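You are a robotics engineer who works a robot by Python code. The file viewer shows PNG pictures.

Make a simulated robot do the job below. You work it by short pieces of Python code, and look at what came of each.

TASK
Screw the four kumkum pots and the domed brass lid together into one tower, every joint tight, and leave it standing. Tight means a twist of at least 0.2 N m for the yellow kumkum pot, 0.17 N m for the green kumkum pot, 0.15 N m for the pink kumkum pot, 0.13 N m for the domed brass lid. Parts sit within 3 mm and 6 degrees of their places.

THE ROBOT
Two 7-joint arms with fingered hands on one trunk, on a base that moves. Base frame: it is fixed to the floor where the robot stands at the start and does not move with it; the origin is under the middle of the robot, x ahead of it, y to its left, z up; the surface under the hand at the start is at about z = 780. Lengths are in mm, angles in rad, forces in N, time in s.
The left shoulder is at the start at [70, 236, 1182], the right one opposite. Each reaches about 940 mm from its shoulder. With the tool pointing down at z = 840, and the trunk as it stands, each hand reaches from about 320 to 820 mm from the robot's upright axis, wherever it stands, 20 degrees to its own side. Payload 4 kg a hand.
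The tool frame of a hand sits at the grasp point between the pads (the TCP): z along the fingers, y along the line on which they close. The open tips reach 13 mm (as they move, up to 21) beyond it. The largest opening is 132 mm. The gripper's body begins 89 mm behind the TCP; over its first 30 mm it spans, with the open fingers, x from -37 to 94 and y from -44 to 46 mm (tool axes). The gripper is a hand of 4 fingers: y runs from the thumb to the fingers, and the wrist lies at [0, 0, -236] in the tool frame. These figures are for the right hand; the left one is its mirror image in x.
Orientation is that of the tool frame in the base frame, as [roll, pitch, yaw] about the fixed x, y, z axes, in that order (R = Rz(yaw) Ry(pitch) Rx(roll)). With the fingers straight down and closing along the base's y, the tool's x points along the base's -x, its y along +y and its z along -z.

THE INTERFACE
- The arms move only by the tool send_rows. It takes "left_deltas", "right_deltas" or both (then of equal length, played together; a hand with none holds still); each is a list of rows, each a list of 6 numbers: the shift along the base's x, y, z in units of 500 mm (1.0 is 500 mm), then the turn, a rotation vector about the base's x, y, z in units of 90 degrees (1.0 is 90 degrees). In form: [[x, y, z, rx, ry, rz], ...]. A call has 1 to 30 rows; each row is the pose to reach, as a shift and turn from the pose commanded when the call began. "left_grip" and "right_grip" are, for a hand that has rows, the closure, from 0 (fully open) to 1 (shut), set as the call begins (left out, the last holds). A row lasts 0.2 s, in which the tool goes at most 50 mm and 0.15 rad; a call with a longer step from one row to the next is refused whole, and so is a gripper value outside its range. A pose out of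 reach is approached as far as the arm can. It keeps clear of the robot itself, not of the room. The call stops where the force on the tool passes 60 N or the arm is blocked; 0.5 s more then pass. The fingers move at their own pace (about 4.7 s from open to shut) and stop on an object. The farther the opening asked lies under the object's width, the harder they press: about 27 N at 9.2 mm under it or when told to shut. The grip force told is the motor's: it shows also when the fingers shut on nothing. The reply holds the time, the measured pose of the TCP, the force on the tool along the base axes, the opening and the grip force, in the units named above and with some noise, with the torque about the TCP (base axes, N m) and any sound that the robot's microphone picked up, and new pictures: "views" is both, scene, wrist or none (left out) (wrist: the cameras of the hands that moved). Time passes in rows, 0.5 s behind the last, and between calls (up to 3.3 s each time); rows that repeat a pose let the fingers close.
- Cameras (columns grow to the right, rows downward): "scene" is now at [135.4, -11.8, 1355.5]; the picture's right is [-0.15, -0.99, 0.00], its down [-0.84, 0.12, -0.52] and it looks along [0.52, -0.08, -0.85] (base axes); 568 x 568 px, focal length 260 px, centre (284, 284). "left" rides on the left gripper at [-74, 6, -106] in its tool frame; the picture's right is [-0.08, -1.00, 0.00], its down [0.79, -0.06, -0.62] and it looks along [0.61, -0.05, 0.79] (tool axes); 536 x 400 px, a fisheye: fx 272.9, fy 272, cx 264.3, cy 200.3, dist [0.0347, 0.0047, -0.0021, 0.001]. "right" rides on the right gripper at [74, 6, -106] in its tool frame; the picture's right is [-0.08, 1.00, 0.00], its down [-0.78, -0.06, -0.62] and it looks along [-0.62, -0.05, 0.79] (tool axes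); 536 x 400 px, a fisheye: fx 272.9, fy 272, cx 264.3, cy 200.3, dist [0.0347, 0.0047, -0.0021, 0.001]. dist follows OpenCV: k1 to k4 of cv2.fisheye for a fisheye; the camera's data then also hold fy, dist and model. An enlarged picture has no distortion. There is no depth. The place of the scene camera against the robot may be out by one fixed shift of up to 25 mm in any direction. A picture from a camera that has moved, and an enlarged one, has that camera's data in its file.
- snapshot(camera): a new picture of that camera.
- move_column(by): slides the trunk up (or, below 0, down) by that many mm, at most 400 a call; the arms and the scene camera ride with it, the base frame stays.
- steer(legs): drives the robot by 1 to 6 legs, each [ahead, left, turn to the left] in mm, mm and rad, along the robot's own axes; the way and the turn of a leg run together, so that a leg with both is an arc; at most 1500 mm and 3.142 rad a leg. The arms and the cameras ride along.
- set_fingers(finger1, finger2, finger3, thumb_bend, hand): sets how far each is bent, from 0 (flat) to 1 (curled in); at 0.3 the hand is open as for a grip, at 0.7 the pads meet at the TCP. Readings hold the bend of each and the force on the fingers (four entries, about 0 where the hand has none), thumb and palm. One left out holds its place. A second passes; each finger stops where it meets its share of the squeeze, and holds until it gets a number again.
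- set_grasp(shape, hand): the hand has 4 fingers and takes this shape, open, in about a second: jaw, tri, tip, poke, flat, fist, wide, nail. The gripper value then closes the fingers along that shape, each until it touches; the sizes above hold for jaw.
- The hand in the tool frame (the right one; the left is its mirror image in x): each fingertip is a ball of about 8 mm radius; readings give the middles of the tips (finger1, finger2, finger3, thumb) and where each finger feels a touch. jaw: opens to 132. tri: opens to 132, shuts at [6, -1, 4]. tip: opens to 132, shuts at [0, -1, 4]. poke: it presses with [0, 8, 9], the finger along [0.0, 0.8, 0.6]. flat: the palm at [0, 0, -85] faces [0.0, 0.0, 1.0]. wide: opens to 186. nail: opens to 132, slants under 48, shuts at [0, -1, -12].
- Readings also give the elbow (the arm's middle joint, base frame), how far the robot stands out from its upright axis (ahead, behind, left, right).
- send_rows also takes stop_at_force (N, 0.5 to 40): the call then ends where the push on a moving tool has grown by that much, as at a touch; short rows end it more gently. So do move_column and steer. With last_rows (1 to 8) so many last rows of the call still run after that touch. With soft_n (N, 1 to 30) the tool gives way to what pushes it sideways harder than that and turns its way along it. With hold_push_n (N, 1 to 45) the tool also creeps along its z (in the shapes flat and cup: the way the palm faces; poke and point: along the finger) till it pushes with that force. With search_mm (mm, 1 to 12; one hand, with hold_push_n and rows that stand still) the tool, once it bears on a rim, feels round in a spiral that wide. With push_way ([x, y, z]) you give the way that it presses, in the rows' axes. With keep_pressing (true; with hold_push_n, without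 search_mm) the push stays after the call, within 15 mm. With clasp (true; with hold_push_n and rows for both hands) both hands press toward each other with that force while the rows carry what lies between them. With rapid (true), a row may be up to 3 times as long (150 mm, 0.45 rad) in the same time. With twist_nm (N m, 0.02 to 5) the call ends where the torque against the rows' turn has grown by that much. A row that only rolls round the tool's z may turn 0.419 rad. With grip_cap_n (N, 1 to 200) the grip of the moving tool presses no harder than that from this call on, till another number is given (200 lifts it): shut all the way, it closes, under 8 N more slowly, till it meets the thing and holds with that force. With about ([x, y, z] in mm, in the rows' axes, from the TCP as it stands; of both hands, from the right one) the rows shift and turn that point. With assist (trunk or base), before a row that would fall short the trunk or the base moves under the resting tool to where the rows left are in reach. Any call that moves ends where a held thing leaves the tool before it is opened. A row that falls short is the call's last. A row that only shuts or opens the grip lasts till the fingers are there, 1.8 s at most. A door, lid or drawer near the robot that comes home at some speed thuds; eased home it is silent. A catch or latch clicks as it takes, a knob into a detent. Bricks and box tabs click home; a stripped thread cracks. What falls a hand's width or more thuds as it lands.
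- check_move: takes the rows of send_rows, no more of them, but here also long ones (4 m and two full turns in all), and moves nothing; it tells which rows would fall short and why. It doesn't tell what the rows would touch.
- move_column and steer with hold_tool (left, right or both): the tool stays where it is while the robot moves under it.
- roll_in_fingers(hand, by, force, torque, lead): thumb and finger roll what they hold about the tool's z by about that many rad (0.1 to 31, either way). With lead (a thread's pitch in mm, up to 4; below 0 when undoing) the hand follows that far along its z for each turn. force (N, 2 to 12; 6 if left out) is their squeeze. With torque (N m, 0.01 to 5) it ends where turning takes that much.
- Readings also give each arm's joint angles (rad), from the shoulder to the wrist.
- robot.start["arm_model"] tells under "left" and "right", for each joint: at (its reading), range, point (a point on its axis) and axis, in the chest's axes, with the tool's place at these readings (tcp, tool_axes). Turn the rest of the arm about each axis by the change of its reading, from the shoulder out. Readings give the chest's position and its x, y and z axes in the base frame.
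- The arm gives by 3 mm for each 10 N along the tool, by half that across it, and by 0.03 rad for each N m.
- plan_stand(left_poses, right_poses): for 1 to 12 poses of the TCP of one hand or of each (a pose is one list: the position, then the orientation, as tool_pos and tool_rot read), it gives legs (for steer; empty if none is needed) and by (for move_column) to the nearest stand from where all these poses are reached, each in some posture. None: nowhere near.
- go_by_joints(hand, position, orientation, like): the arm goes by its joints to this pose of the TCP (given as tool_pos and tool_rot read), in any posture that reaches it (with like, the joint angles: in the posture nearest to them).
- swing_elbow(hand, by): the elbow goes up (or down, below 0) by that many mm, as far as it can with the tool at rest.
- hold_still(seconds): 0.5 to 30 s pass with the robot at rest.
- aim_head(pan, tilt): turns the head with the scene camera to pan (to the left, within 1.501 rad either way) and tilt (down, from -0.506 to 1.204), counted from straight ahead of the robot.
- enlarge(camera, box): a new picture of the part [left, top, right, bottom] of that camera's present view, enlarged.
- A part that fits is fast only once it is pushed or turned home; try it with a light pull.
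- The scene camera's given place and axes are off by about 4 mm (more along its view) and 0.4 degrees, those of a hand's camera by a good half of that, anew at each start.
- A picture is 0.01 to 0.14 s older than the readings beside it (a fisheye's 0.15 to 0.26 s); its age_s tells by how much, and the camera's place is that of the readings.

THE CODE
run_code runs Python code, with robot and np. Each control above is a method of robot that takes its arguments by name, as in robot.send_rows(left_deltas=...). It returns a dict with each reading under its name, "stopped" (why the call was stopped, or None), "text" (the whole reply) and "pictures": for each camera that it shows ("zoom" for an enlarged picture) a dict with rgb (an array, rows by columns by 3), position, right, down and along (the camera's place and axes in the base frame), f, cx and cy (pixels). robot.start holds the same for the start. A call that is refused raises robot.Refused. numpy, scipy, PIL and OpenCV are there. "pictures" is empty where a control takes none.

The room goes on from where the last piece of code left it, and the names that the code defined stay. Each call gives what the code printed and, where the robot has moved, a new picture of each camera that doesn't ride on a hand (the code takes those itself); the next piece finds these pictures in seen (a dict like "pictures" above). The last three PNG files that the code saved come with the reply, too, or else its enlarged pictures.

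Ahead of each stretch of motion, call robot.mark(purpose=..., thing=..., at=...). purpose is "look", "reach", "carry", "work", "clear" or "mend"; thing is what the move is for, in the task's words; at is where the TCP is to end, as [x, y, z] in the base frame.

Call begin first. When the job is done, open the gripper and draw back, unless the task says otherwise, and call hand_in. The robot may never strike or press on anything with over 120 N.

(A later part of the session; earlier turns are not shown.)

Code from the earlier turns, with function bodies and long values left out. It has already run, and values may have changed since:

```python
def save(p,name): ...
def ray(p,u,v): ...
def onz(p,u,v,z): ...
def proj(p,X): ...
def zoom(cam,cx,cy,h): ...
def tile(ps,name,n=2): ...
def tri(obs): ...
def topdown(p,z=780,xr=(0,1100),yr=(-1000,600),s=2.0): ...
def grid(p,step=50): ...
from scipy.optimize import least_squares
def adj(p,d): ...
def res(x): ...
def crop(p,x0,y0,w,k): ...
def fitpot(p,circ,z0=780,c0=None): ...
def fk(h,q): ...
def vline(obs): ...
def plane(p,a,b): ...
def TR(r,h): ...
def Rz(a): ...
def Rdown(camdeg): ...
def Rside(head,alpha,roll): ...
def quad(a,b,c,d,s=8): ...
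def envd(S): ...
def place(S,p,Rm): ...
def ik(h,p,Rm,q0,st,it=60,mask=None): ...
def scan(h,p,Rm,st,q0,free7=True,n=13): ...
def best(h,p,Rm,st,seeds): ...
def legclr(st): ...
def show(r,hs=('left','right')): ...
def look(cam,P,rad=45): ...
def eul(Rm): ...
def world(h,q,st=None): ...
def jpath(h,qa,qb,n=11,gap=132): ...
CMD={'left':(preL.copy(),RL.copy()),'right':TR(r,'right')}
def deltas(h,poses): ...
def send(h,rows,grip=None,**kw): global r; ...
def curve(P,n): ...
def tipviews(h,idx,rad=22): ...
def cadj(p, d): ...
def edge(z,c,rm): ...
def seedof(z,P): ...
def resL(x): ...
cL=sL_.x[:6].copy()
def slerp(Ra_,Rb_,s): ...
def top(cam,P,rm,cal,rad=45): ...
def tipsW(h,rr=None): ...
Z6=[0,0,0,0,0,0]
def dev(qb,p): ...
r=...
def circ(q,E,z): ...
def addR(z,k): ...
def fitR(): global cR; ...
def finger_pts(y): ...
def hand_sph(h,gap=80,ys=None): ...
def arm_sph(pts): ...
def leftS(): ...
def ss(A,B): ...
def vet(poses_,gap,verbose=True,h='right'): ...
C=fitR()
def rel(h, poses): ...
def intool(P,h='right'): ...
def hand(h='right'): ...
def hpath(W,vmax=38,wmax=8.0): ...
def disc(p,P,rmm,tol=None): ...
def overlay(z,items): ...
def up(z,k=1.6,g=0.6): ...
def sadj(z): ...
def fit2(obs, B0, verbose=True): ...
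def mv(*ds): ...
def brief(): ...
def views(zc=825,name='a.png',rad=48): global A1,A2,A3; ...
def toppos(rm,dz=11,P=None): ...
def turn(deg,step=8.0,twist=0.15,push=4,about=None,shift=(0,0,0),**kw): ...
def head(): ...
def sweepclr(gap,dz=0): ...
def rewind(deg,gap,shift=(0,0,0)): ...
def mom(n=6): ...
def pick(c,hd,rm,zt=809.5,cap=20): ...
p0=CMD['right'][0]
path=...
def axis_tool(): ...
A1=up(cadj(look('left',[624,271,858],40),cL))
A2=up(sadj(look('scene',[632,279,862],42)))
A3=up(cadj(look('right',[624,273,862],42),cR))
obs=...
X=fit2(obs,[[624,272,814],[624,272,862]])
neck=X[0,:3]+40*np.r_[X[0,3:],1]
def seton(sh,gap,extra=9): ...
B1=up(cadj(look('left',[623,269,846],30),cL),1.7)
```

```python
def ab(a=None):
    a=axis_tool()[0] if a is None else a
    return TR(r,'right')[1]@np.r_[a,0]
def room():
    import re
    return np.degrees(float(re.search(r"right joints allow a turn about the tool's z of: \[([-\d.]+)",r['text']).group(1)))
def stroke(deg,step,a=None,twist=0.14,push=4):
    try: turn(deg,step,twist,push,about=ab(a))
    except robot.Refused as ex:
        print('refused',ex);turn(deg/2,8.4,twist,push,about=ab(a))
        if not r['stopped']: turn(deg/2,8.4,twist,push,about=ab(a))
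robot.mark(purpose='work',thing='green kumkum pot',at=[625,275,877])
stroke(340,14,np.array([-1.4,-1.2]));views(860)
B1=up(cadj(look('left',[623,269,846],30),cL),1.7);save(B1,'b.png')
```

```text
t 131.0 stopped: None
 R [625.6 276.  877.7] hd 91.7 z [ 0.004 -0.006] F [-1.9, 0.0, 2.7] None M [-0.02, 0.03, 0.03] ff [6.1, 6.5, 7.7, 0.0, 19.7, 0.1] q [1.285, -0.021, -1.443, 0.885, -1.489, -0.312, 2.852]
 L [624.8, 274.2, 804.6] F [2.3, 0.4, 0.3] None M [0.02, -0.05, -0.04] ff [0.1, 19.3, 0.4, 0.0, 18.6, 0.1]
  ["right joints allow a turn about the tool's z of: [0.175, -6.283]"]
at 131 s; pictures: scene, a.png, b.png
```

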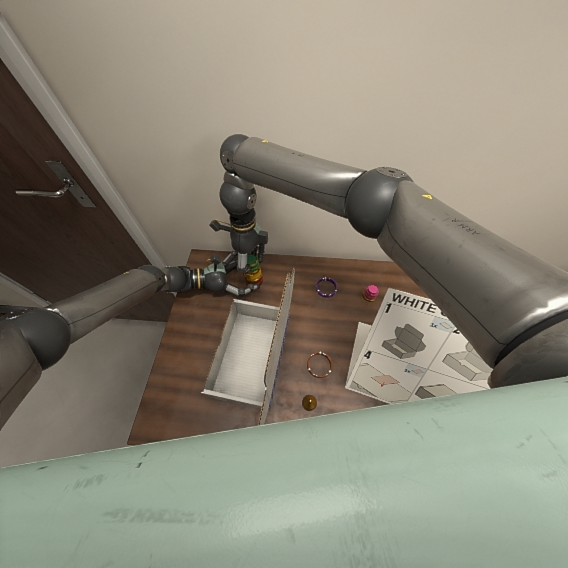

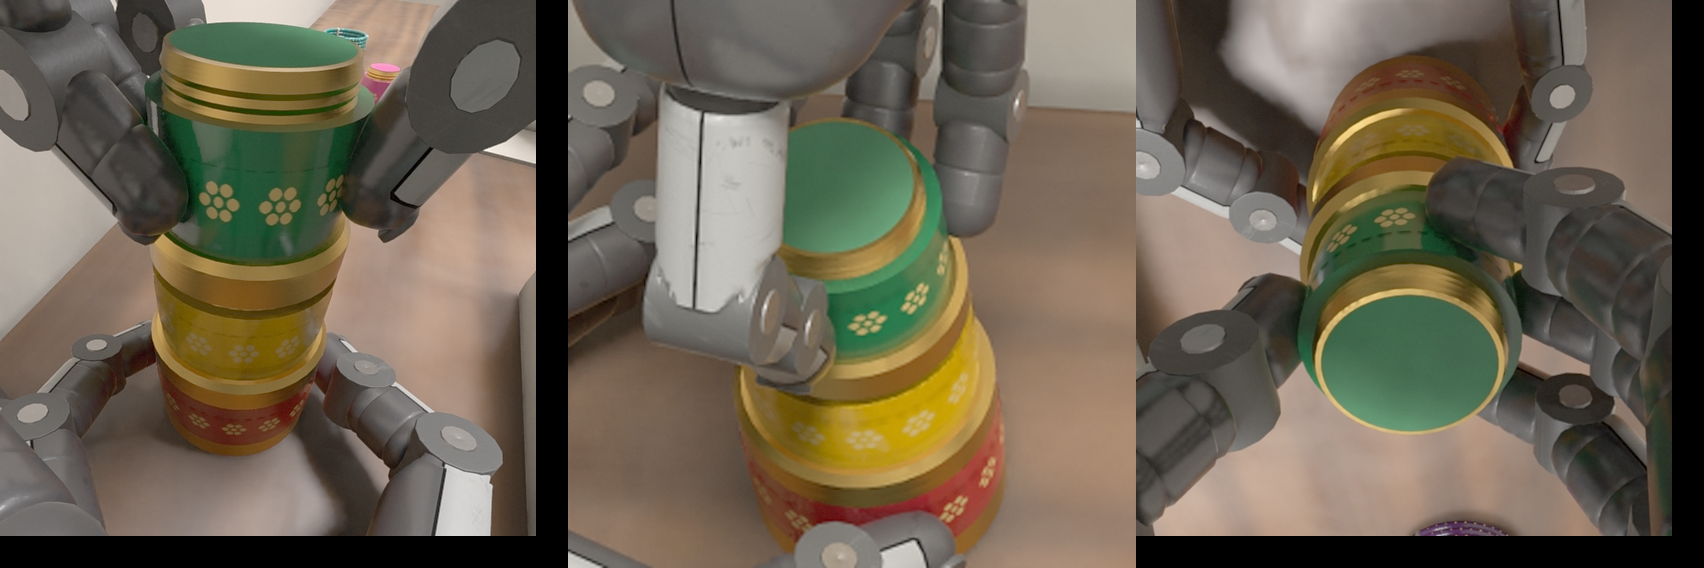

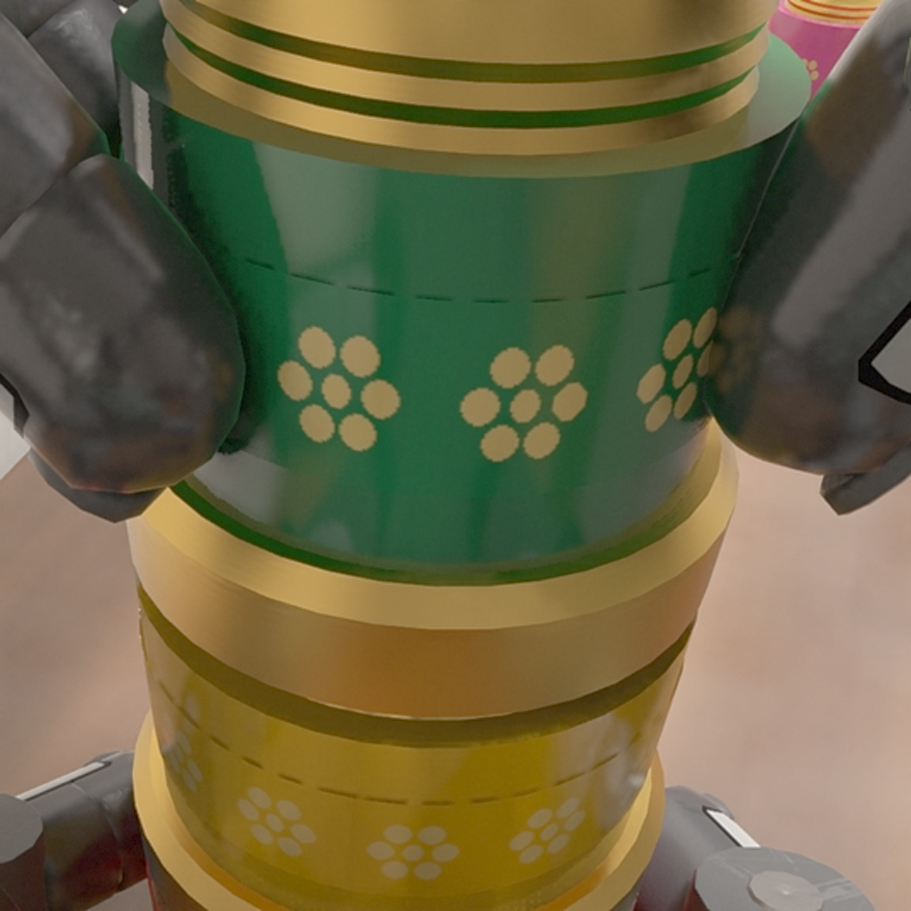

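```python
def shut(cap=20):
    send('right',[Z6],grip=1.0,grip_cap_n=cap);print('shut',r['t'],r['right_finger forces'],r['right_gripper_force'],r['right_touch'])
rewind(342,52,shift=ab(np.array([-0.9,-0.3]))+[-0.6,0,1.0])
zr=top('right',[624.5,274,891],16.7,cR);o=intool(zr['c']);print(o)
assert np.hypot(*o[:2])<4
shut();print(axis_tool())
stroke(340,14);views(860)
B1=up(cadj(look('left',[623,269,846],30),cL),1.7);save(B1,'b.png')
```

```text
open 132.7 53.7 [[23.4, 33.7, 5.1], [0.6, 34.4, 4.3], [-23.1, 34.2, 5.0], [-0.5, -37.8, 3.6]] [0.0, 0.1, 0.0, 0.1, 0.0, 0.0]
t 136.3 stopped: None
 R [624.5 274.7 880. ] hd 74.3 z [ 0.002 -0.009] F [-0.1, -0.5, 0.1] None M [0.01, -0.03, -0.02] ff [0.2, 0.0, 0.0, 0.0, 0.0, 0.1] q [1.71, -0.129, -2.346, 1.164, -0.871, 0.412, -2.613]
 L [624.6, 274.6, 804.5] F [-0.6, 1.1, 0.2] None M [0.05, -0.07, -0.03] ff [0.1, 18.5, 0.5, 0.1, 19.0, 0.1]
  ["right joints allow a turn about the tool's z of: [6.109, -0.524]"]
right top [625.3 273.1 891. ] r 16.78 err 0.02 scaled [625.4 273.4 891.4]
[ -1.4   1.2 -11. ]
shut 138.5 [6.0, 7.1, 5.7, 0.1, 18.4, 0.0] 20.2 [[18.2, 12.0, 5.0], [-0.2, 20.6, 5.4], [-19.2, 10.7, 5.2], [0.2, -22.2, 2.8]]
(array([-0.0951, -0.5727]), np.float64(21.800089873988657))
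t 144.0 stopped: None
 R [624.2 275.8 876.8] hd 93.8 z [ 0.006 -0.004] F [-0.7, -1.1, 3.4] None M [0.0, 0.0, 0.05] ff [6.1, 8.4, 6.7, 0.0, 20.6, 0.1] q [1.278, -0.019, -1.436, 0.887, -1.489, -0.319, 2.817]
 L [624.6, 274.5, 804.6] F [0.7, 1.2, 1.7] None M [0.03, -0.05, -0.04] ff [0.1, 19.2, 0.5, 0.0, 18.4, 0.0]
  ["right joints allow a turn about the tool's z of: [0.175, -6.283]"]
at 144 s; pictures: scene, a.png, b.png
```

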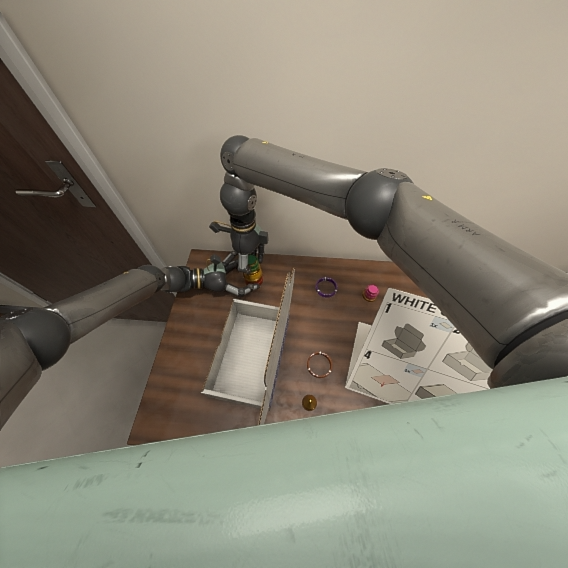

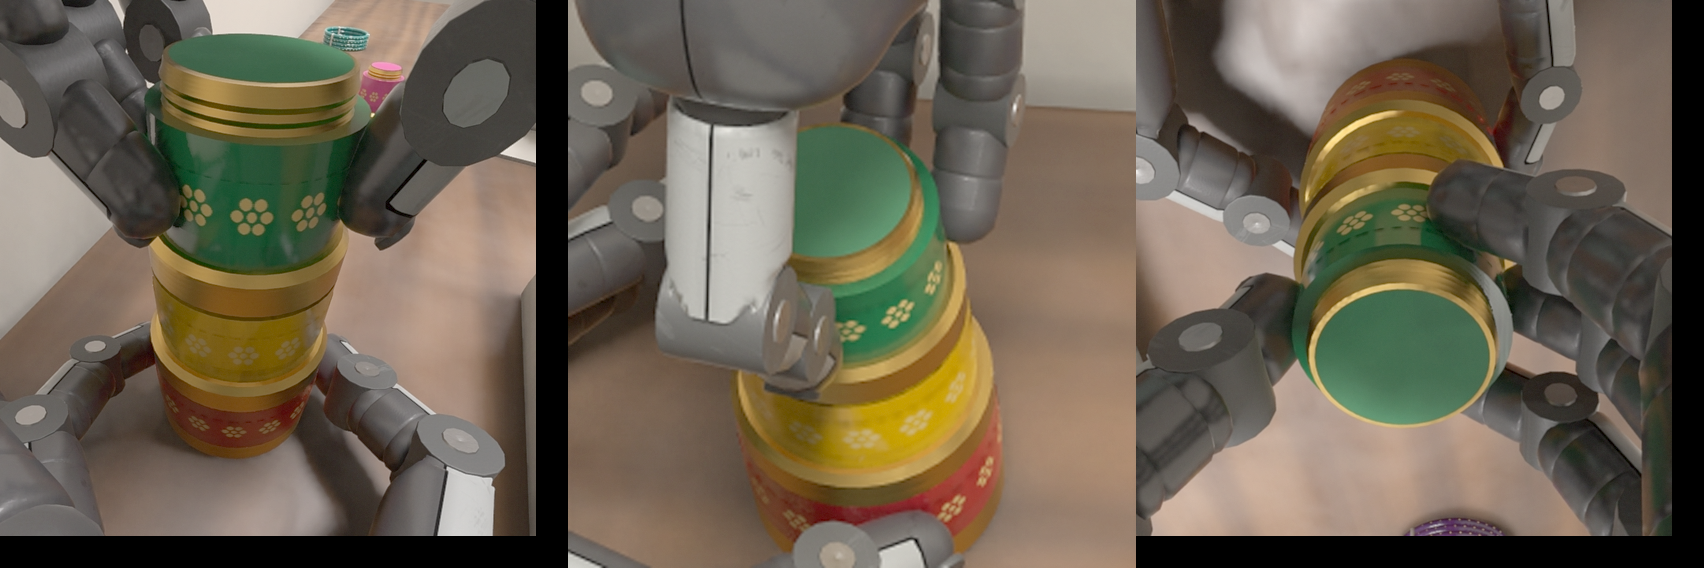

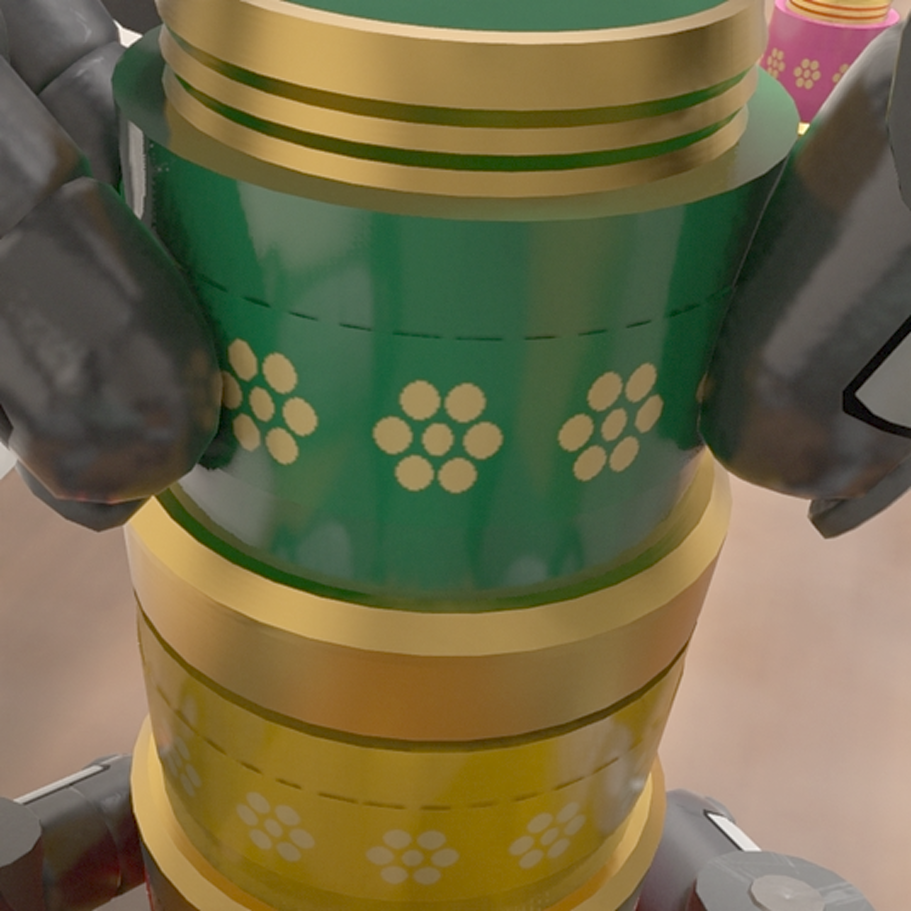

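```python
rewind(290,52,shift=[0,-0.4,1.0])
shut();a_=axis_tool()[0];print(a_)
stroke(170,12,a_,twist=0.13)
if not r['stopped']: stroke(90,4,a_,twist=0.11)
if r['stopped']: turn(9,1.3,0.30,0,about=ab(a_))
B1=up(cadj(look('left',[623,269,846],30),cL),1.7);save(B1,'b.png')
```

```text
open 146.1 53.1 [[22.8, 33.8, 5.2], [-0.3, 34.3, 5.1], [-22.5, 34.4, 4.9], [0.6, -37.0, 3.1]] [0.1, 0.0, 0.0, 0.1, 0.0, 0.0]
t 149.3 stopped: None
 R [625.  274.7 876.9] hd 24.4 z [-0.001 -0.002] F [-0.2, -0.2, -0.2] None M [0.01, 0.02, -0.01] ff [0.0, 0.1, 0.1, 0.0, 0.0, 0.0] q [1.648, -0.089, -2.229, 1.124, -0.986, 0.34, -1.836]
 L [624.6, 274.6, 804.5] F [-0.1, 0.1, 0.8] None M [0.07, -0.07, -0.02] ff [0.1, 18.4, 0.5, 0.1, 19.0, 0.0]
  ["right joints allow a turn about the tool's z of: [5.236, -1.396]"]
shut 151.6 [4.0, 5.5, 5.3, 0.0, 14.0, 0.0] 15.7 [[18.1, 10.7, 5.1], [0.1, 21.5, 5.7], [-18.2, 12.0, 4.9], [-0.2, -22.6, 3.1]]
[-0.4781 -0.6263]
t 155.0 stopped: None
 R [622.1 274.5 874.5] hd 213.7 z [-0.005  0.006] F [-2.0, -0.6, 3.1] None M [0.03, 0.03, -0.01] ff [7.3, 7.1, 7.3, 0.0, 19.6, 0.0] q [1.339, -0.002, -1.588, 0.944, -1.412, -0.175, 0.782]
 L [624.7, 274.6, 804.7] F [1.8, 1.1, 0.3] None M [0.07, -0.03, 0.0] ff [0.0, 19.4, 0.5, 0.0, 17.8, 0.1]
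  ["right joints allow a turn about the tool's z of: [2.269, -4.363]"]
t 157.5 stopped: stopped in row 10 (right hand): the torque grew by the amount asked; the commanded pose is now the measured one
 R [623.9 276.5 873.7] hd 179.7 z [-0.001  0.003] F [-1.4, -1.4, 1.4] None M [0.0, -0.02, 0.03] ff [7.4, 7.0, 7.9, 0.0, 20.4, 0.1] q [1.293, -0.009, -1.484, 0.911, -1.461, -0.274, 1.335]
 L [624.7, 274.6, 804.8] F [1.3, 0.7, 1.0] None M [0.0, -0.03, -0.07] ff [0.0, 19.8, 0.5, 0.0, 18.3, 0.0]
  ["right joints allow a turn about the tool's z of: [1.571, -4.887]", 'stopped in row 10 (right hand): the torque grew by the amount asked; the commanded pose is now the measured one']
t 160.0 stopped: None
 R [624.  276.3 873.7] hd 171.3 z [0.004 0.003] F [-1.4, -0.4, -0.4] None M [0.02, 0.03, 0.28] ff [8.1, 7.6, 7.3, 0.0, 20.5, 0.1] q [1.384, -0.007, -1.686, 0.972, -1.365, -0.098, 1.571]
 L [624.5, 274.4, 804.8] F [1.5, 0.9, 1.1] None M [0.03, 0.0, -0.26] ff [0.0, 20.5, 0.5, 0.0, 18.6, 0.0]
  ["right joints allow a turn about the tool's z of: [1.396, -5.061]"]
at 160 s; pictures: scene, b.png
```

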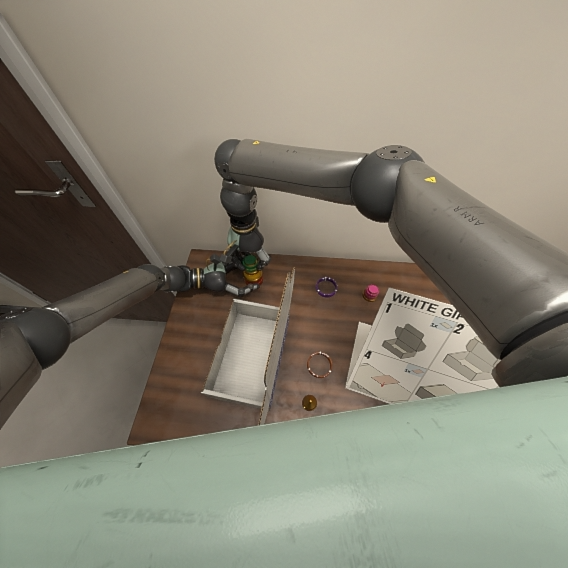

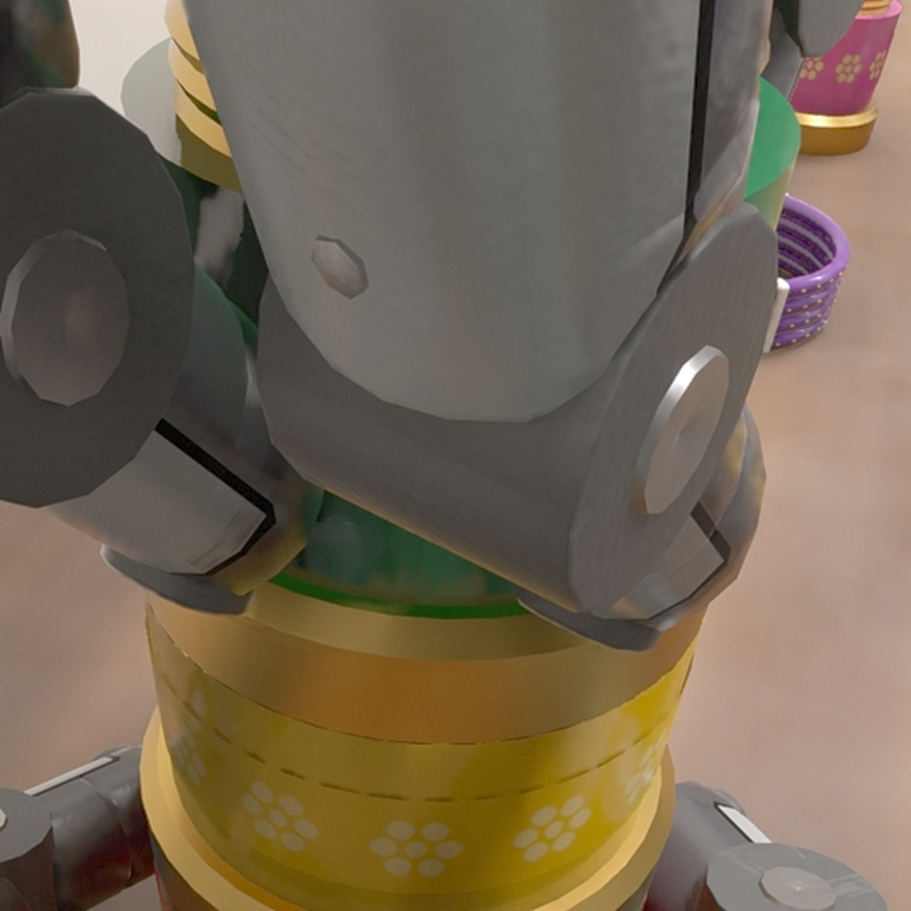

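```python
PNK=C['pnk'].copy();CMD['right']=TR(r,'right');p0=CMD['right'][0];h0=head()
path=hpath([[*p0,h0],[624,273,915,h0],[645,230,945,h0+4],[678,130,950,h0+22],[680,20,925,h0+60],[678,-65,885,262],[*PNK,852,275]],vmax=44)
vet(path,56)
robot.mark(purpose='clear',thing='green kumkum pot',at=[624,273,915])
send('right',[Z6],grip=1-51/132);print(r['right_finger forces'],r['right_finger_gap']);assert max(r['right_finger forces'])<0.6
```

```text
[624. 276. 886.] hd 171 env 68 arm 74 left 9 [ 1.4  -0.02 -1.68  0.95 -1.38 -0.08  1.56] 
[624. 274. 912.] hd 171 env 68 arm 75 left 17 [ 1.43  0.   -1.65  1.   -1.43 -0.07  1.59] 
[635. 250. 938.] hd 173 env 62 arm 70 left 53 [ 1.47  0.09 -1.63  1.12 -1.47 -0.05  1.58] 
[652. 213. 947.] hd 177 env 53 arm 63 left 92 [ 1.5   0.21 -1.65  1.23 -1.46 -0.03  1.51] 
[668. 174. 949.] hd 184 env 46 arm 57 left 131 [ 1.51  0.32 -1.66  1.33 -1.46 -0.03  1.38] 
[677. 137. 950.] hd 192 env 45 arm 55 left 158 [ 1.52  0.42 -1.67  1.42 -1.45 -0.02  1.23] 
[679. 108. 949.] hd 199 env 49 arm 60 left 175 [ 1.53  0.51 -1.68  1.5  -1.44 -0.03  1.1 ] 
[679.  84. 945.] hd 207 env 45 arm 64 left 189 [ 1.53  0.57 -1.7   1.56 -1.42 -0.03  0.96] 
[680.  63. 939.] hd 215 env 53 arm 68 left 198 [ 1.53  0.63 -1.72  1.61 -1.4  -0.04  0.81] 
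[680.  43. 933.] hd 223 env 65 arm 71 left 207 [ 1.53  0.68 -1.74  1.65 -1.38 -0.05  0.66] 
[680.  23. 926.] hd 230 env 72 arm 75 left 219 [ 1.53  0.73 -1.76  1.68 -1.36 -0.05  0.51] 
[680.   0. 919.] hd 238 env 76 arm 79 left 234 [ 1.53  0.79 -1.78  1.72 -1.34 -0.06  0.35] 
[679. -23. 910.] hd 246 env 79 arm 84 left 252 [ 1.52  0.85 -1.81  1.75 -1.31 -0.08  0.18] 
[678. -45. 899.] hd 253 env 80 arm 89 left 270 [ 1.52  0.9  -1.83  1.76 -1.28 -0.09  0.01] 
[678. -63. 887.] hd 261 env 81 arm 92 left 287 [ 1.51  0.94 -1.86  1.77 -1.24 -0.1  -0.16] 
[678. -76. 871.] hd 268 env 82 arm 94 left 299 [ 1.49  0.96 -1.89  1.76 -1.2  -0.12 -0.31] 
[678. -83. 859.] hd 273 env 77 arm 95 left 306 [ 1.47  0.96 -1.91  1.75 -1.17 -0.13 -0.41] 
[678. -86. 852.] hd 275 env 75 arm 96 left 309 [ 1.46  0.96 -1.92  1.74 -1.15 -0.13 -0.46] 
every row is in reach
[0.0, 0.1, 0.0, 0.0, 0.0, 0.1] 53.3
at 162 s; pictures: scene
```

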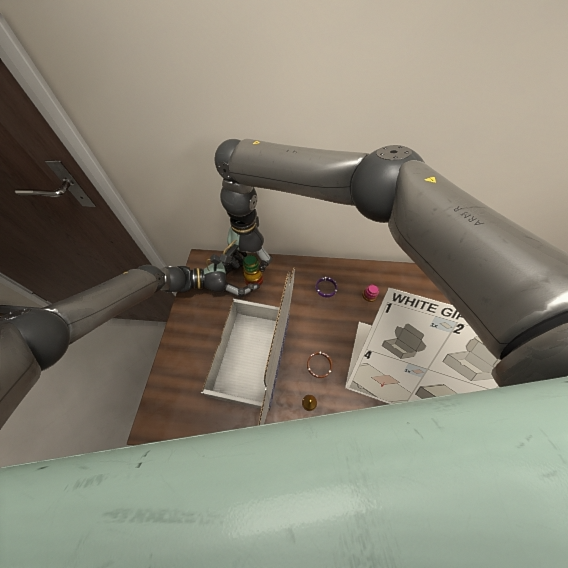

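```python
CMD['right']=TR(r,'right');p0=CMD['right'][0];h0=head()
path=hpath([[*p0,h0],[624,274,915,h0],[645,230,945,h0+10],[678,130,950,h0+35],[680,20,925,h0+75],[678,-65,885,283],[*PNK,852,298]],vmax=44,wmax=8.3)
LS=leftS();print(len(path),min(envd(place(hand_sph('right',56),p,Rm)).min() for p,Rm in path))
robot.mark(purpose='reach',thing='pink kumkum pot',at=[*PNK.round(),809])
send('right',rel('right',path),grip=1-57/132);brief()
z=top('right',[*PNK,821],13.2,cR);print(intool(z['c']))
zs=sadj(top('scene',[633,282,888.5],16.8,np.zeros(6),70))
tile([robot.snapshot(camera='right')['pictures']['right'],overlay(z,[]),robot.snapshot(camera='left')['pictures']['left'],overlay(zs,[])],'a.png',2)
```

```text
19 38.737960204456336
t 166.5 stopped: None
 R [677.5 -85.4 852.1] hd 297.8 z [-0.003 -0.009] F [-0.5, -0.2, -0.5] None M [0.0, 0.01, -0.04] ff [0.0, 0.0, 0.0, 0.0, 0.0, 0.0] q [1.628, 0.918, -2.154, 1.77, -1.045, -0.07, -0.796]
 L [625.8, 272.5, 803.3] F [-0.2, -0.2, -0.3] None M [0.02, -0.07, 0.01] ff [0.0, 18.5, 0.4, 0.0, 19.4, 0.0]
  ["right joints allow a turn about the tool's z of: [3.84, -2.269]"]
right top [675.1 -87.1 821. ] r 13.27 err 0.02 scaled [675.2 -87.5 821.8]
[ 0.1  2.7 31.1]
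scene top [633.9 280.8 888.5] r 16.96 err 0.04 scaled [630.  278.6 894.3]
at 167 s; pictures: scene, a.png
```

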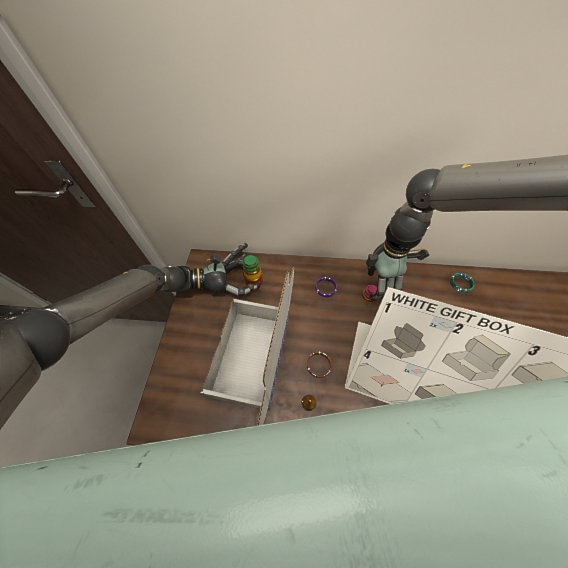

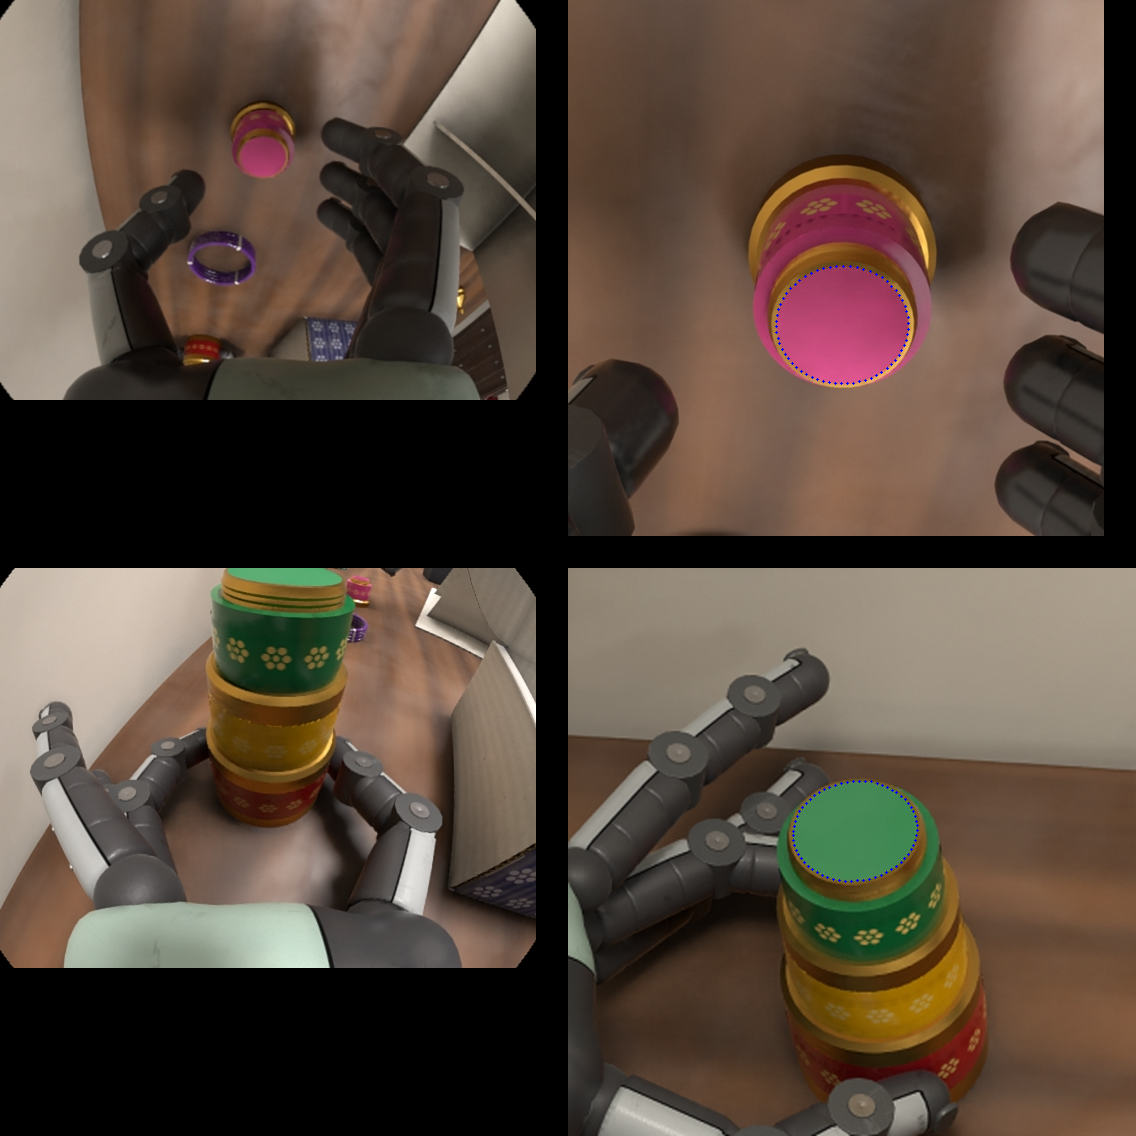

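```python
PNK=np.array([675.15,-87.3]);Rg=Rdown(300);tgt=np.r_[PNK,809.5]+Rg[:,0]*0.5-Rg[:,1]*0.8;p0=TR(r,'right')[0]
P=[p0+(tgt-p0)*np.array([a,a,b]) for a,b in((.5,.25),(1,.6),(1,.87),(1,.98),(1,1))]
send('right',rel('right',[(p,Rg) for p in P]),grip=1-48/132);brief()
z=top('right',[*PNK,821],13.25,cR);o=intool(z['position']+(z['c']-z['position'])*13.25/z['r']);print(tgt,o)
if abs(o[0]+0.6)<1.6 and abs(o[1]-0.8)<3:
    shut();hand();print(axis_tool());z=top('right',[*PNK,821],13.25,cR);print(intool(z['c']))
tile([z,look('scene',[*(PNK+6),810],70)],'a.png',2)
```

```text
t 168.0 stopped: None
 R [675.5 -89.  807.8] hd 299.7 z [0.001 0.002] F [0.3, -0.5, -0.1] None M [0.0, 0.0, -0.01] ff [0.0, 0.0, 0.0, 0.0, 0.0, 0.0] q [1.485, 0.908, -2.098, 1.689, -0.979, -0.122, -0.895]
 L [625.8, 272.5, 803.2] F [-0.5, 0.3, 1.4] None M [0.07, -0.08, -0.01] ff [0.0, 18.5, 0.5, 0.1, 19.1, 0.1]
  ["right joints allow a turn about the tool's z of: [4.014, -2.269]"]
right top [677.  -89.2 821. ] r 13.12 err 0.02 scaled [676.7 -88.5 820.1]
[676.0928 -87.333  809.5   ] [  0.1  -1.3 -12.3]
shut 170.7 [4.6, 5.7, 4.4, 0.1, 11.6, 0.0] 14.3 [[17.3, 5.3, 3.5], [-0.3, 17.7, 4.8], [-16.6, 4.5, 4.1], [0.3, -18.2, 2.8]]
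t 170.7 stopped: None
right_tool_pos: [675.3, -88.8, 808.0]
right_tool_rot: [-3.139, 0.001, -1.052]
right_wrist_force: [0.4, 0.3, 0.7]
right_mean force: [0.0, -0.07, 0.05]
right_moment: [-0.02, -0.02, 0.01]
right_finger_gap: 23.2
right_gripper_force: 14.3
right_shape: jaw
right_bend: [0.71, 0.61, 0.71, 0.59]
right_finger forces: [4.6, 5.7, 4.4, 0.1, 11.6, 0.0]
right_fingertips: [[23.2, 6.5, 4.3], [-0.5, 22.8, 4.3], [-23.0, 7.9, 4.6], [0.4, -26.2, 1.9]]
right_touch: [[17.3, 5.3, 3.5], [-0.3, 17.7, 4.8], [-16.6, 4.5, 4.1], [0.3, -18.2, 2.8]]
right_joint angles: [1.485, 0.909, -2.098, 1.691, -0.979, -0.124, -0.894]
right_elbow: [582.3, -306.9, 1284.0]
right joints allow a turn about the tool's z of: [4.014, -2.269]
(array([ 0.469 , -0.2751]), np.float64(17.84336317260555))
right top [676.1 -89.3 821. ] r 13.31 err 0.10 scaled [676.3 -89.6 821.4]
[  0.8  -0.5 -13. ]
at 171 s; pictures: scene, a.png
```

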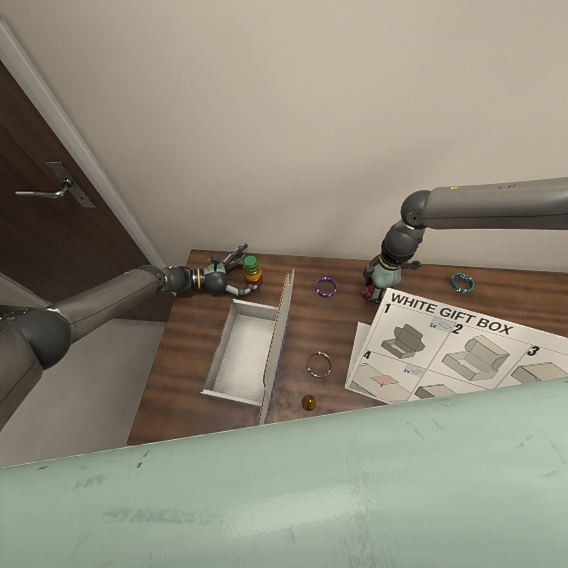

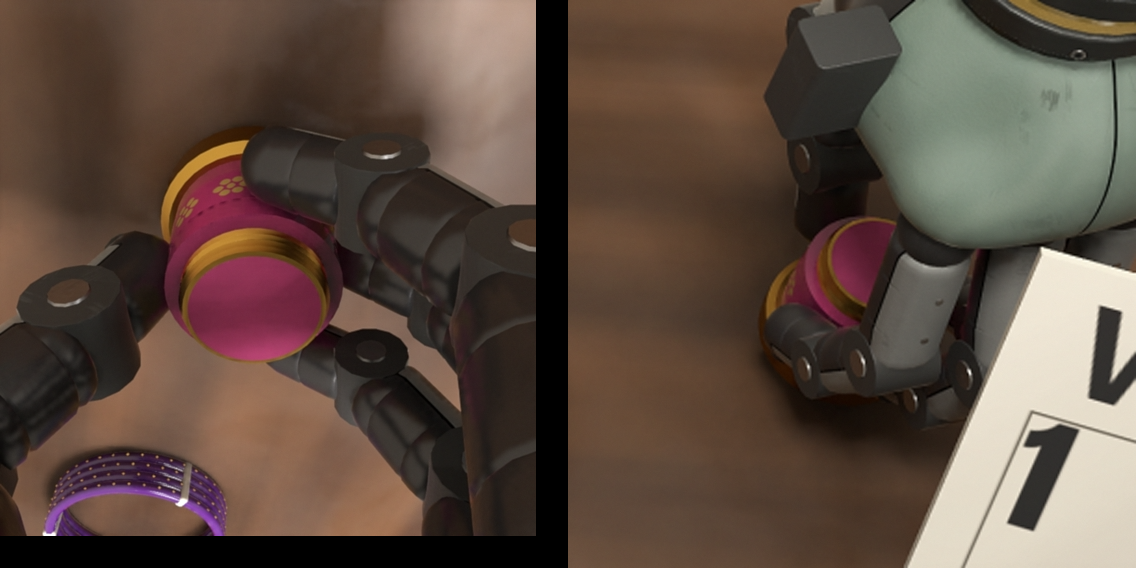

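```python
CMD['right']=TR(r,'right');p0=CMD['right'][0]
path=hpath([[*p0,300],[p0[0]-1,p0[1]+5,845,306],[668,-35,905,350],[668,50,950,395],[676,140,965,418],[650,230,955,430],[624.5,274.3,923,432]],vmax=44,wmax=8.3)
LS=leftS();print(len(path),[(round(envd(H).min()),round(ss(H,LS))) for H in(place(hand_sph('right',38),p,Rm) for p,Rm in path)])
assert min(envd(place(hand_sph('right',38),p,Rm)).min() for p,Rm in path)>15
print(robot.check_move(right_deltas=np.array(rel('right',path)).tolist())['text'][:60])
robot.mark(purpose='carry',thing='pink kumkum pot',at=[624,274,913])
send('right',rel('right',path));brief();print(axis_tool(),r['right_gripper_force'])
A1=up(cadj(robot.enlarge(camera='left',box=[170,0,400,70])['pictures']['zoom'],cL));A2=up(sadj(look('scene',[632,279,896],38)));A3=up(cadj(look('right',[624,273,896],38),cR))
save(A1,'a.png');save(A2,'b.png');save(A3,'c.png')
```

```text
21 [(74, 310), (78, 316), (81, 309), (84, 299), (76, 290), (68, 280), (60, 271), (54, 263), (48, 255), (45, 248), (40, 240), (37, 233), (34, 223), (31, 211), (26, 198), (22, 181), (26, 152), (36, 114), (46, 78), (53, 54), (57, 42)]
every row is in reach
right fingertips at the last pose, as 
t 175.5 stopped: None
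 R [625.6 278.2 925.1] hd 72.0 z [-0.003 -0.003] F [0.3, -0.1, -0.2] None M [0.05, 0.02, 0.03] ff [4.3, 6.1, 4.3, 0.0, 11.1, 0.0] q [1.721, -0.059, -2.147, 1.176, -1.075, 0.351, -2.679]
 L [623.7, 274.5, 803.8] F [-0.4, 0.4, 0.0] None M [0.03, -0.08, -0.02] ff [0.0, 18.4, 0.5, 0.1, 19.0, 0.0]
  ["right joints allow a turn about the tool's z of: [5.934, -0.524]"]
(array([ 0.1086, -0.8714]), np.float64(18.27866403262181)) 14.7
at 175 s; pictures: scene, a.png, b.png, c.png
```

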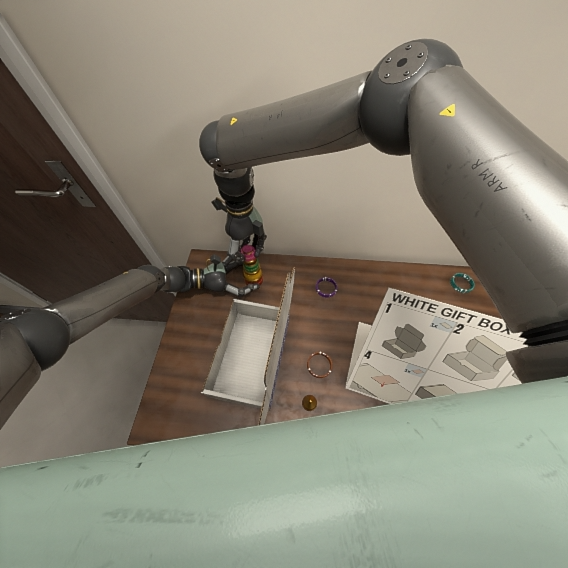

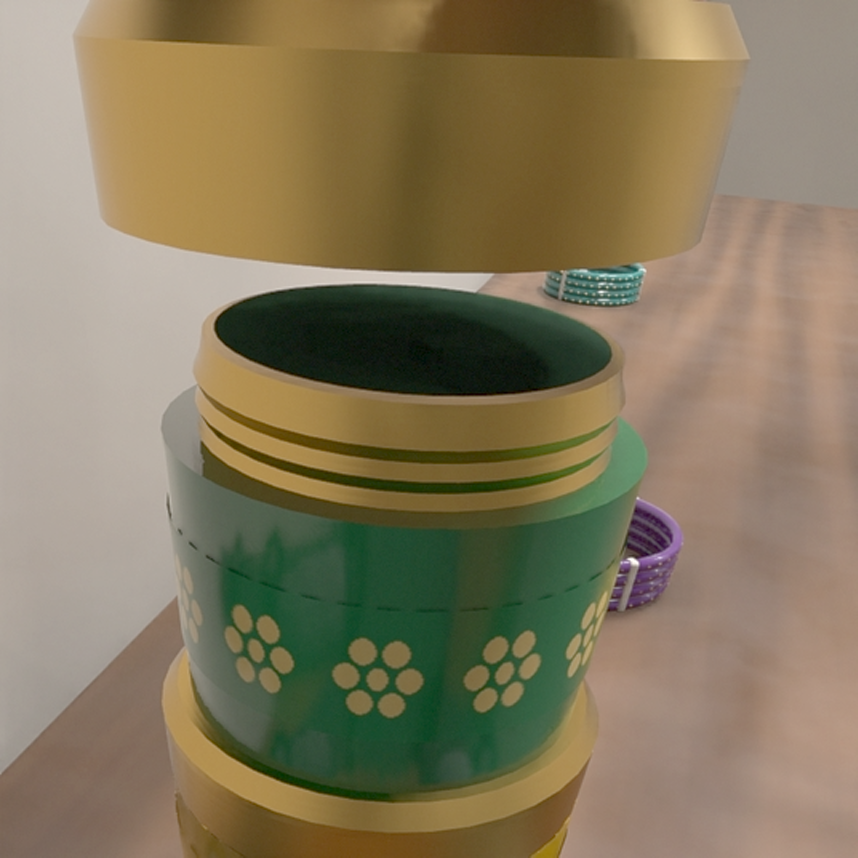

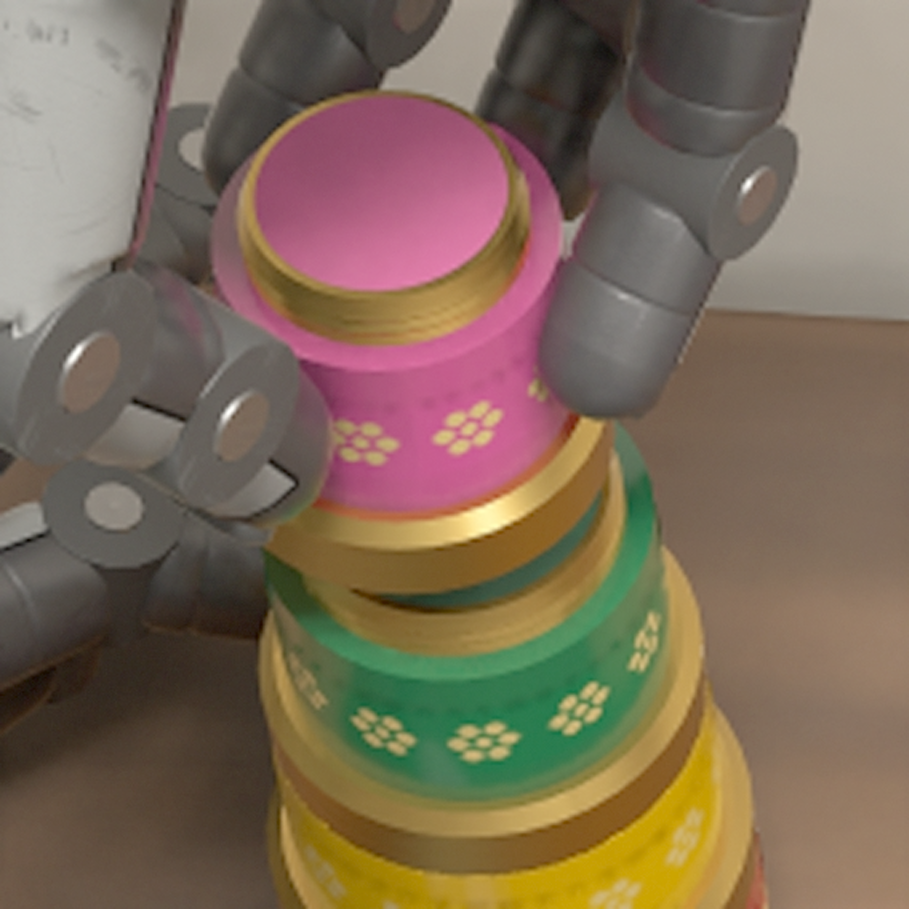

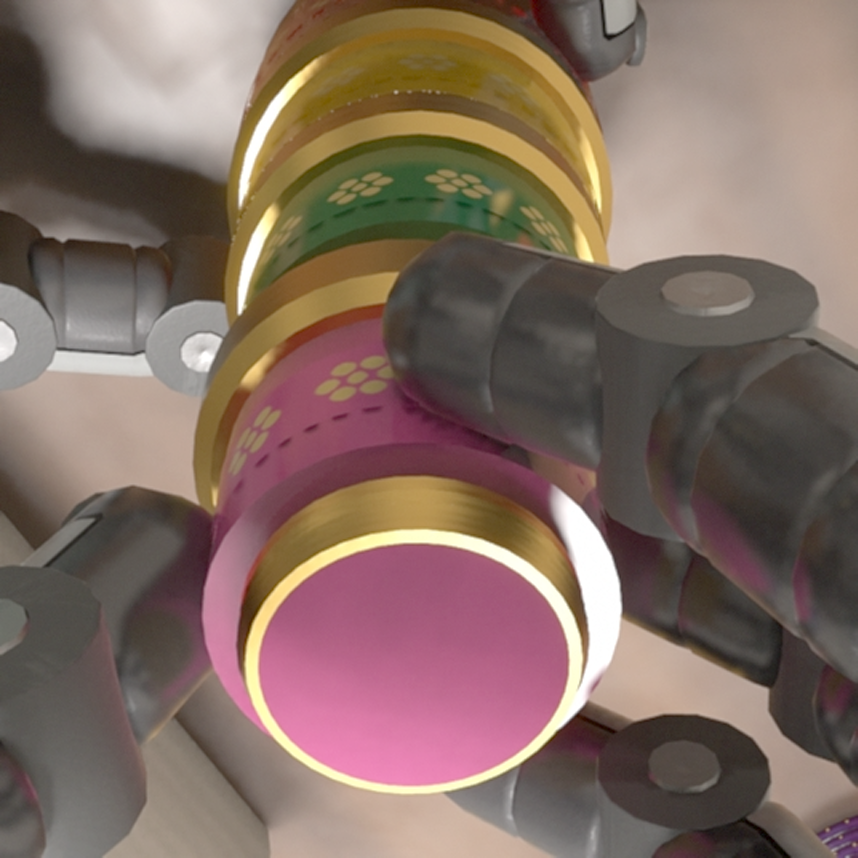

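```python
obs=[(0,A1,0,16.7,40,[(215,328),(250,358),(340,384),(450,396),(550,390),(600,372),(612,352),(560,312),(450,288),(350,286),(260,299)]),
(0,A1,0,21.9,33.5,[(162,432),(200,472),(290,508),(400,528),(500,528),(590,508),(647,462)]),
(0,A1,0,25.4,8.2,[(163,705),(190,765),(270,814),(380,833),(480,820),(560,782),(598,725)]),
(0,A1,1,21.9,0,[(103,222),(160,244),(260,262),(400,272),(520,272),(620,264),(695,246)]),
(0,A1,1,21.9,8.2,[(75,37),(200,43),(400,52),(600,58),(749,60)]),
(1,A2,0,25.4,8.2,[(260,680),(290,760),(360,818),(460,838),(560,817),(645,758),(700,670),(695,600)]),
(1,A2,0,21.9,33.5,[(268,580),(300,632),(370,670),(440,680),(530,660),(610,603),(655,520),(645,470)]),
(1,A2,1,21.9,8.2,[(320,535),(380,548),(430,547),(510,526),(575,480),(607,430)]),
(1,A2,1,21.9,0,[(370,592),(430,594),(490,580),(550,548),(597,497)]),
(1,A2,1,18.4,33.5,[(212,245),(230,305),(310,361),(380,369),(460,351),(530,305),(564,230),(545,170)]),
(1,A2,1,13.25,40,[(254,200),(275,255),(325,285),(375,291),(440,277),(490,238),(510,185),(490,135),(445,104),(390,95),(325,111),(275,150)]),
(2,A3,0,25.4,8.2,[(224,300),(245,215),(305,147),(380,114),(420,111),(490,122),(560,168),(603,245)]),
(2,A3,0,29,-25.4,[(226,200),(250,108),(310,42),(380,11),(425,8),(500,22),(590,112),(612,200)]),
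(2,A3,1,21.9,8.2,[(193,470),(210,390),(265,320),(335,280),(395,271)]),
(2,A3,1,21.9,0,[(245,307),(310,260),(380,241),(430,240)]),
(2,A3,1,18.4,33.5,[(202,615),(225,540),(290,475),(400,443),(520,467),(592,525),(622,610)]),
(2,A3,1,13.25,40,[(258,662),(282,600),(340,557),(413,543),(488,558),(546,602),(569,663),(547,725),(490,770),(413,785),(338,770),(280,724)])]
X=fit2(obs,[[624,272,848],[624,274,897]])
neck=X[0,:3]+40*np.r_[X[0,3:],1];print('neck',neck,'bottom',X[1,:3],'shift',neck-X[1,:3])
```

```text
[[622.7024 274.9436 851.3579   0.0005  -0.0024]
 [622.8034 278.46   898.3001   0.0376  -0.0322]] [[  7.5357   7.7507 -11.5704]
 [ -2.5373   0.5024   1.6715]] rms 0.49455384833745963
neck [622.7221 274.8464 891.3579] bottom [622.8034 278.46   898.3001] shift [-0.0814 -3.6136 -6.9422]
at 175 s; pictures: none, as the robot has not moved
```

```python
def fit3(obs,B0):
    nc=max(o[0] for o in obs)+1;n=len(B0);keys=sorted({(o[2],o[3],o[4]) for o in obs});m=5*n+3*(nc-1)
    def f(x):
        o=[]
        for ci,z,k,rad,hh,pts in obs:
            i=keys.index((k,rad,hh));rad+=x[m+2*i];hh+=x[m+2*i+1]
            B=x[5*k:5*k+3];a=np.array([x[5*k+3],x[5*k+4],1]);a/=np.linalg.norm(a);c=B+a*hh
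            org=z['position']+(x[5*n+3*(ci-1):5*n+3*ci] if ci else 0)
            e1=np.cross(a,[0,1.,0]);e1/=np.linalg.norm(e1);e2=np.cross(a,e1);t=np.linspace(0,2*np.pi,721)
            q=dict(z);q['position']=org;uv=proj(q,c+rad*(np.outer(np.cos(t),e1)+np.outer(np.sin(t),e2)))
            for p_ in pts:
                j=np.argmin(((uv[:-1]-p_)**2).sum(1));d=uv[j+1]-uv[j-1 if j else -2];d/=np.linalg.norm(d);w=np.array(p_)-uv[j];o.append((d[0]*w[1]-d[1]*w[0])/2.0)
        return np.r_[o,x[5*n:m]/3,np.ravel([x[5*k+3:5*k+5] for k in range(n)])/0.05,x[m:]/0.25]
    s=least_squares(f,np.r_[np.ravel(B0),np.zeros(3*(nc-1)+2*len(keys))],loss='soft_l1',diff_step=None)
    X=s.x[:5*n].reshape(n,5);print(X,s.x[5*n:m].round(1),'rms px',np.std(s.fun)*2,[(k,*d) for k,d in zip(keys,s.x[m:].reshape(-1,2).round(2).tolist())])
    neck=X[0,:3]+40*np.r_[X[0,3:],1];print('shift',neck-X[1,:3],'rel tilt',X[1,3:]-X[0,3:]);return X
X=fit3(obs,X)
```

```text
[[623.0302 274.6039 851.065   -0.0028  -0.003 ]
 [623.5393 277.535  898.7077   0.0253  -0.0116]] [ 4.4  5.7 -6.4 -2.1  0.3  2.2] rms px 1.8332159977788691 [((0, 16.7, 40), -0.08, 0.22), ((0, 21.9, 33.5), -0.01, 0.1), ((0, 25.4, 8.2), -0.05, -0.5), ((0, 29, -25.4), -0.11, -0.04), ((1, 13.25, 40), -0.01, 0.15), ((1, 18.4, 33.5), 0.09, 0.16), ((1, 21.9, 0), 0.28, -0.09), ((1, 21.9, 8.2), 0.35, -0.27)]
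shift [-0.6206 -3.0525 -7.6427] rel tilt [ 0.0281 -0.0086]
at 175 s; pictures: none, as the robot has not moved
```

```python
seton((-0.3,-3.3),7.5,10)
def views2(zc):
    global A1,A2,A3
    A1=up(cadj(robot.enlarge(camera='left',box=[170,0,400,70])['pictures']['zoom'],cL),1.0);A2=up(sadj(look('scene',[632,279,zc],42)),1.0);A3=up(cadj(look('right',[624,273,zc],42),cR),1.0);tile([A1,A2,A3],'a.png',3)
views2(892)
```

```text
t 177.7 stopped: stopped in row 9 (right hand): the force on the tool changed by as much as was asked; the commanded pose now lies on the row's line, as far along as the tool got
 R [625.5 274.3 916.8] hd 72.5 z [ 0.    -0.004] F [-0.3, 1.2, 0.4] None M [0.0, -0.02, 0.0] ff [4.8, 8.0, 4.8, 0.1, 14.5, 0.0] q [1.707, -0.056, -2.155, 1.182, -1.063, 0.339, -2.686]
 L [623.7, 274.4, 803.9] F [-0.2, -0.8, -0.2] None M [0.07, -0.02, 0.02] ff [0.0, 18.5, 0.5, 0.0, 19.0, 0.0]
  ["right joints allow a turn about the tool's z of: [5.934, -0.524]", "stopped in row 9 (right hand): the force on the tool changed by as much as was asked; the commanded pose now lies on the row's line, as far along as the tool got"]
[-0.1 -3.9 -8.3]
at 178 s; pictures: scene, a.png
```

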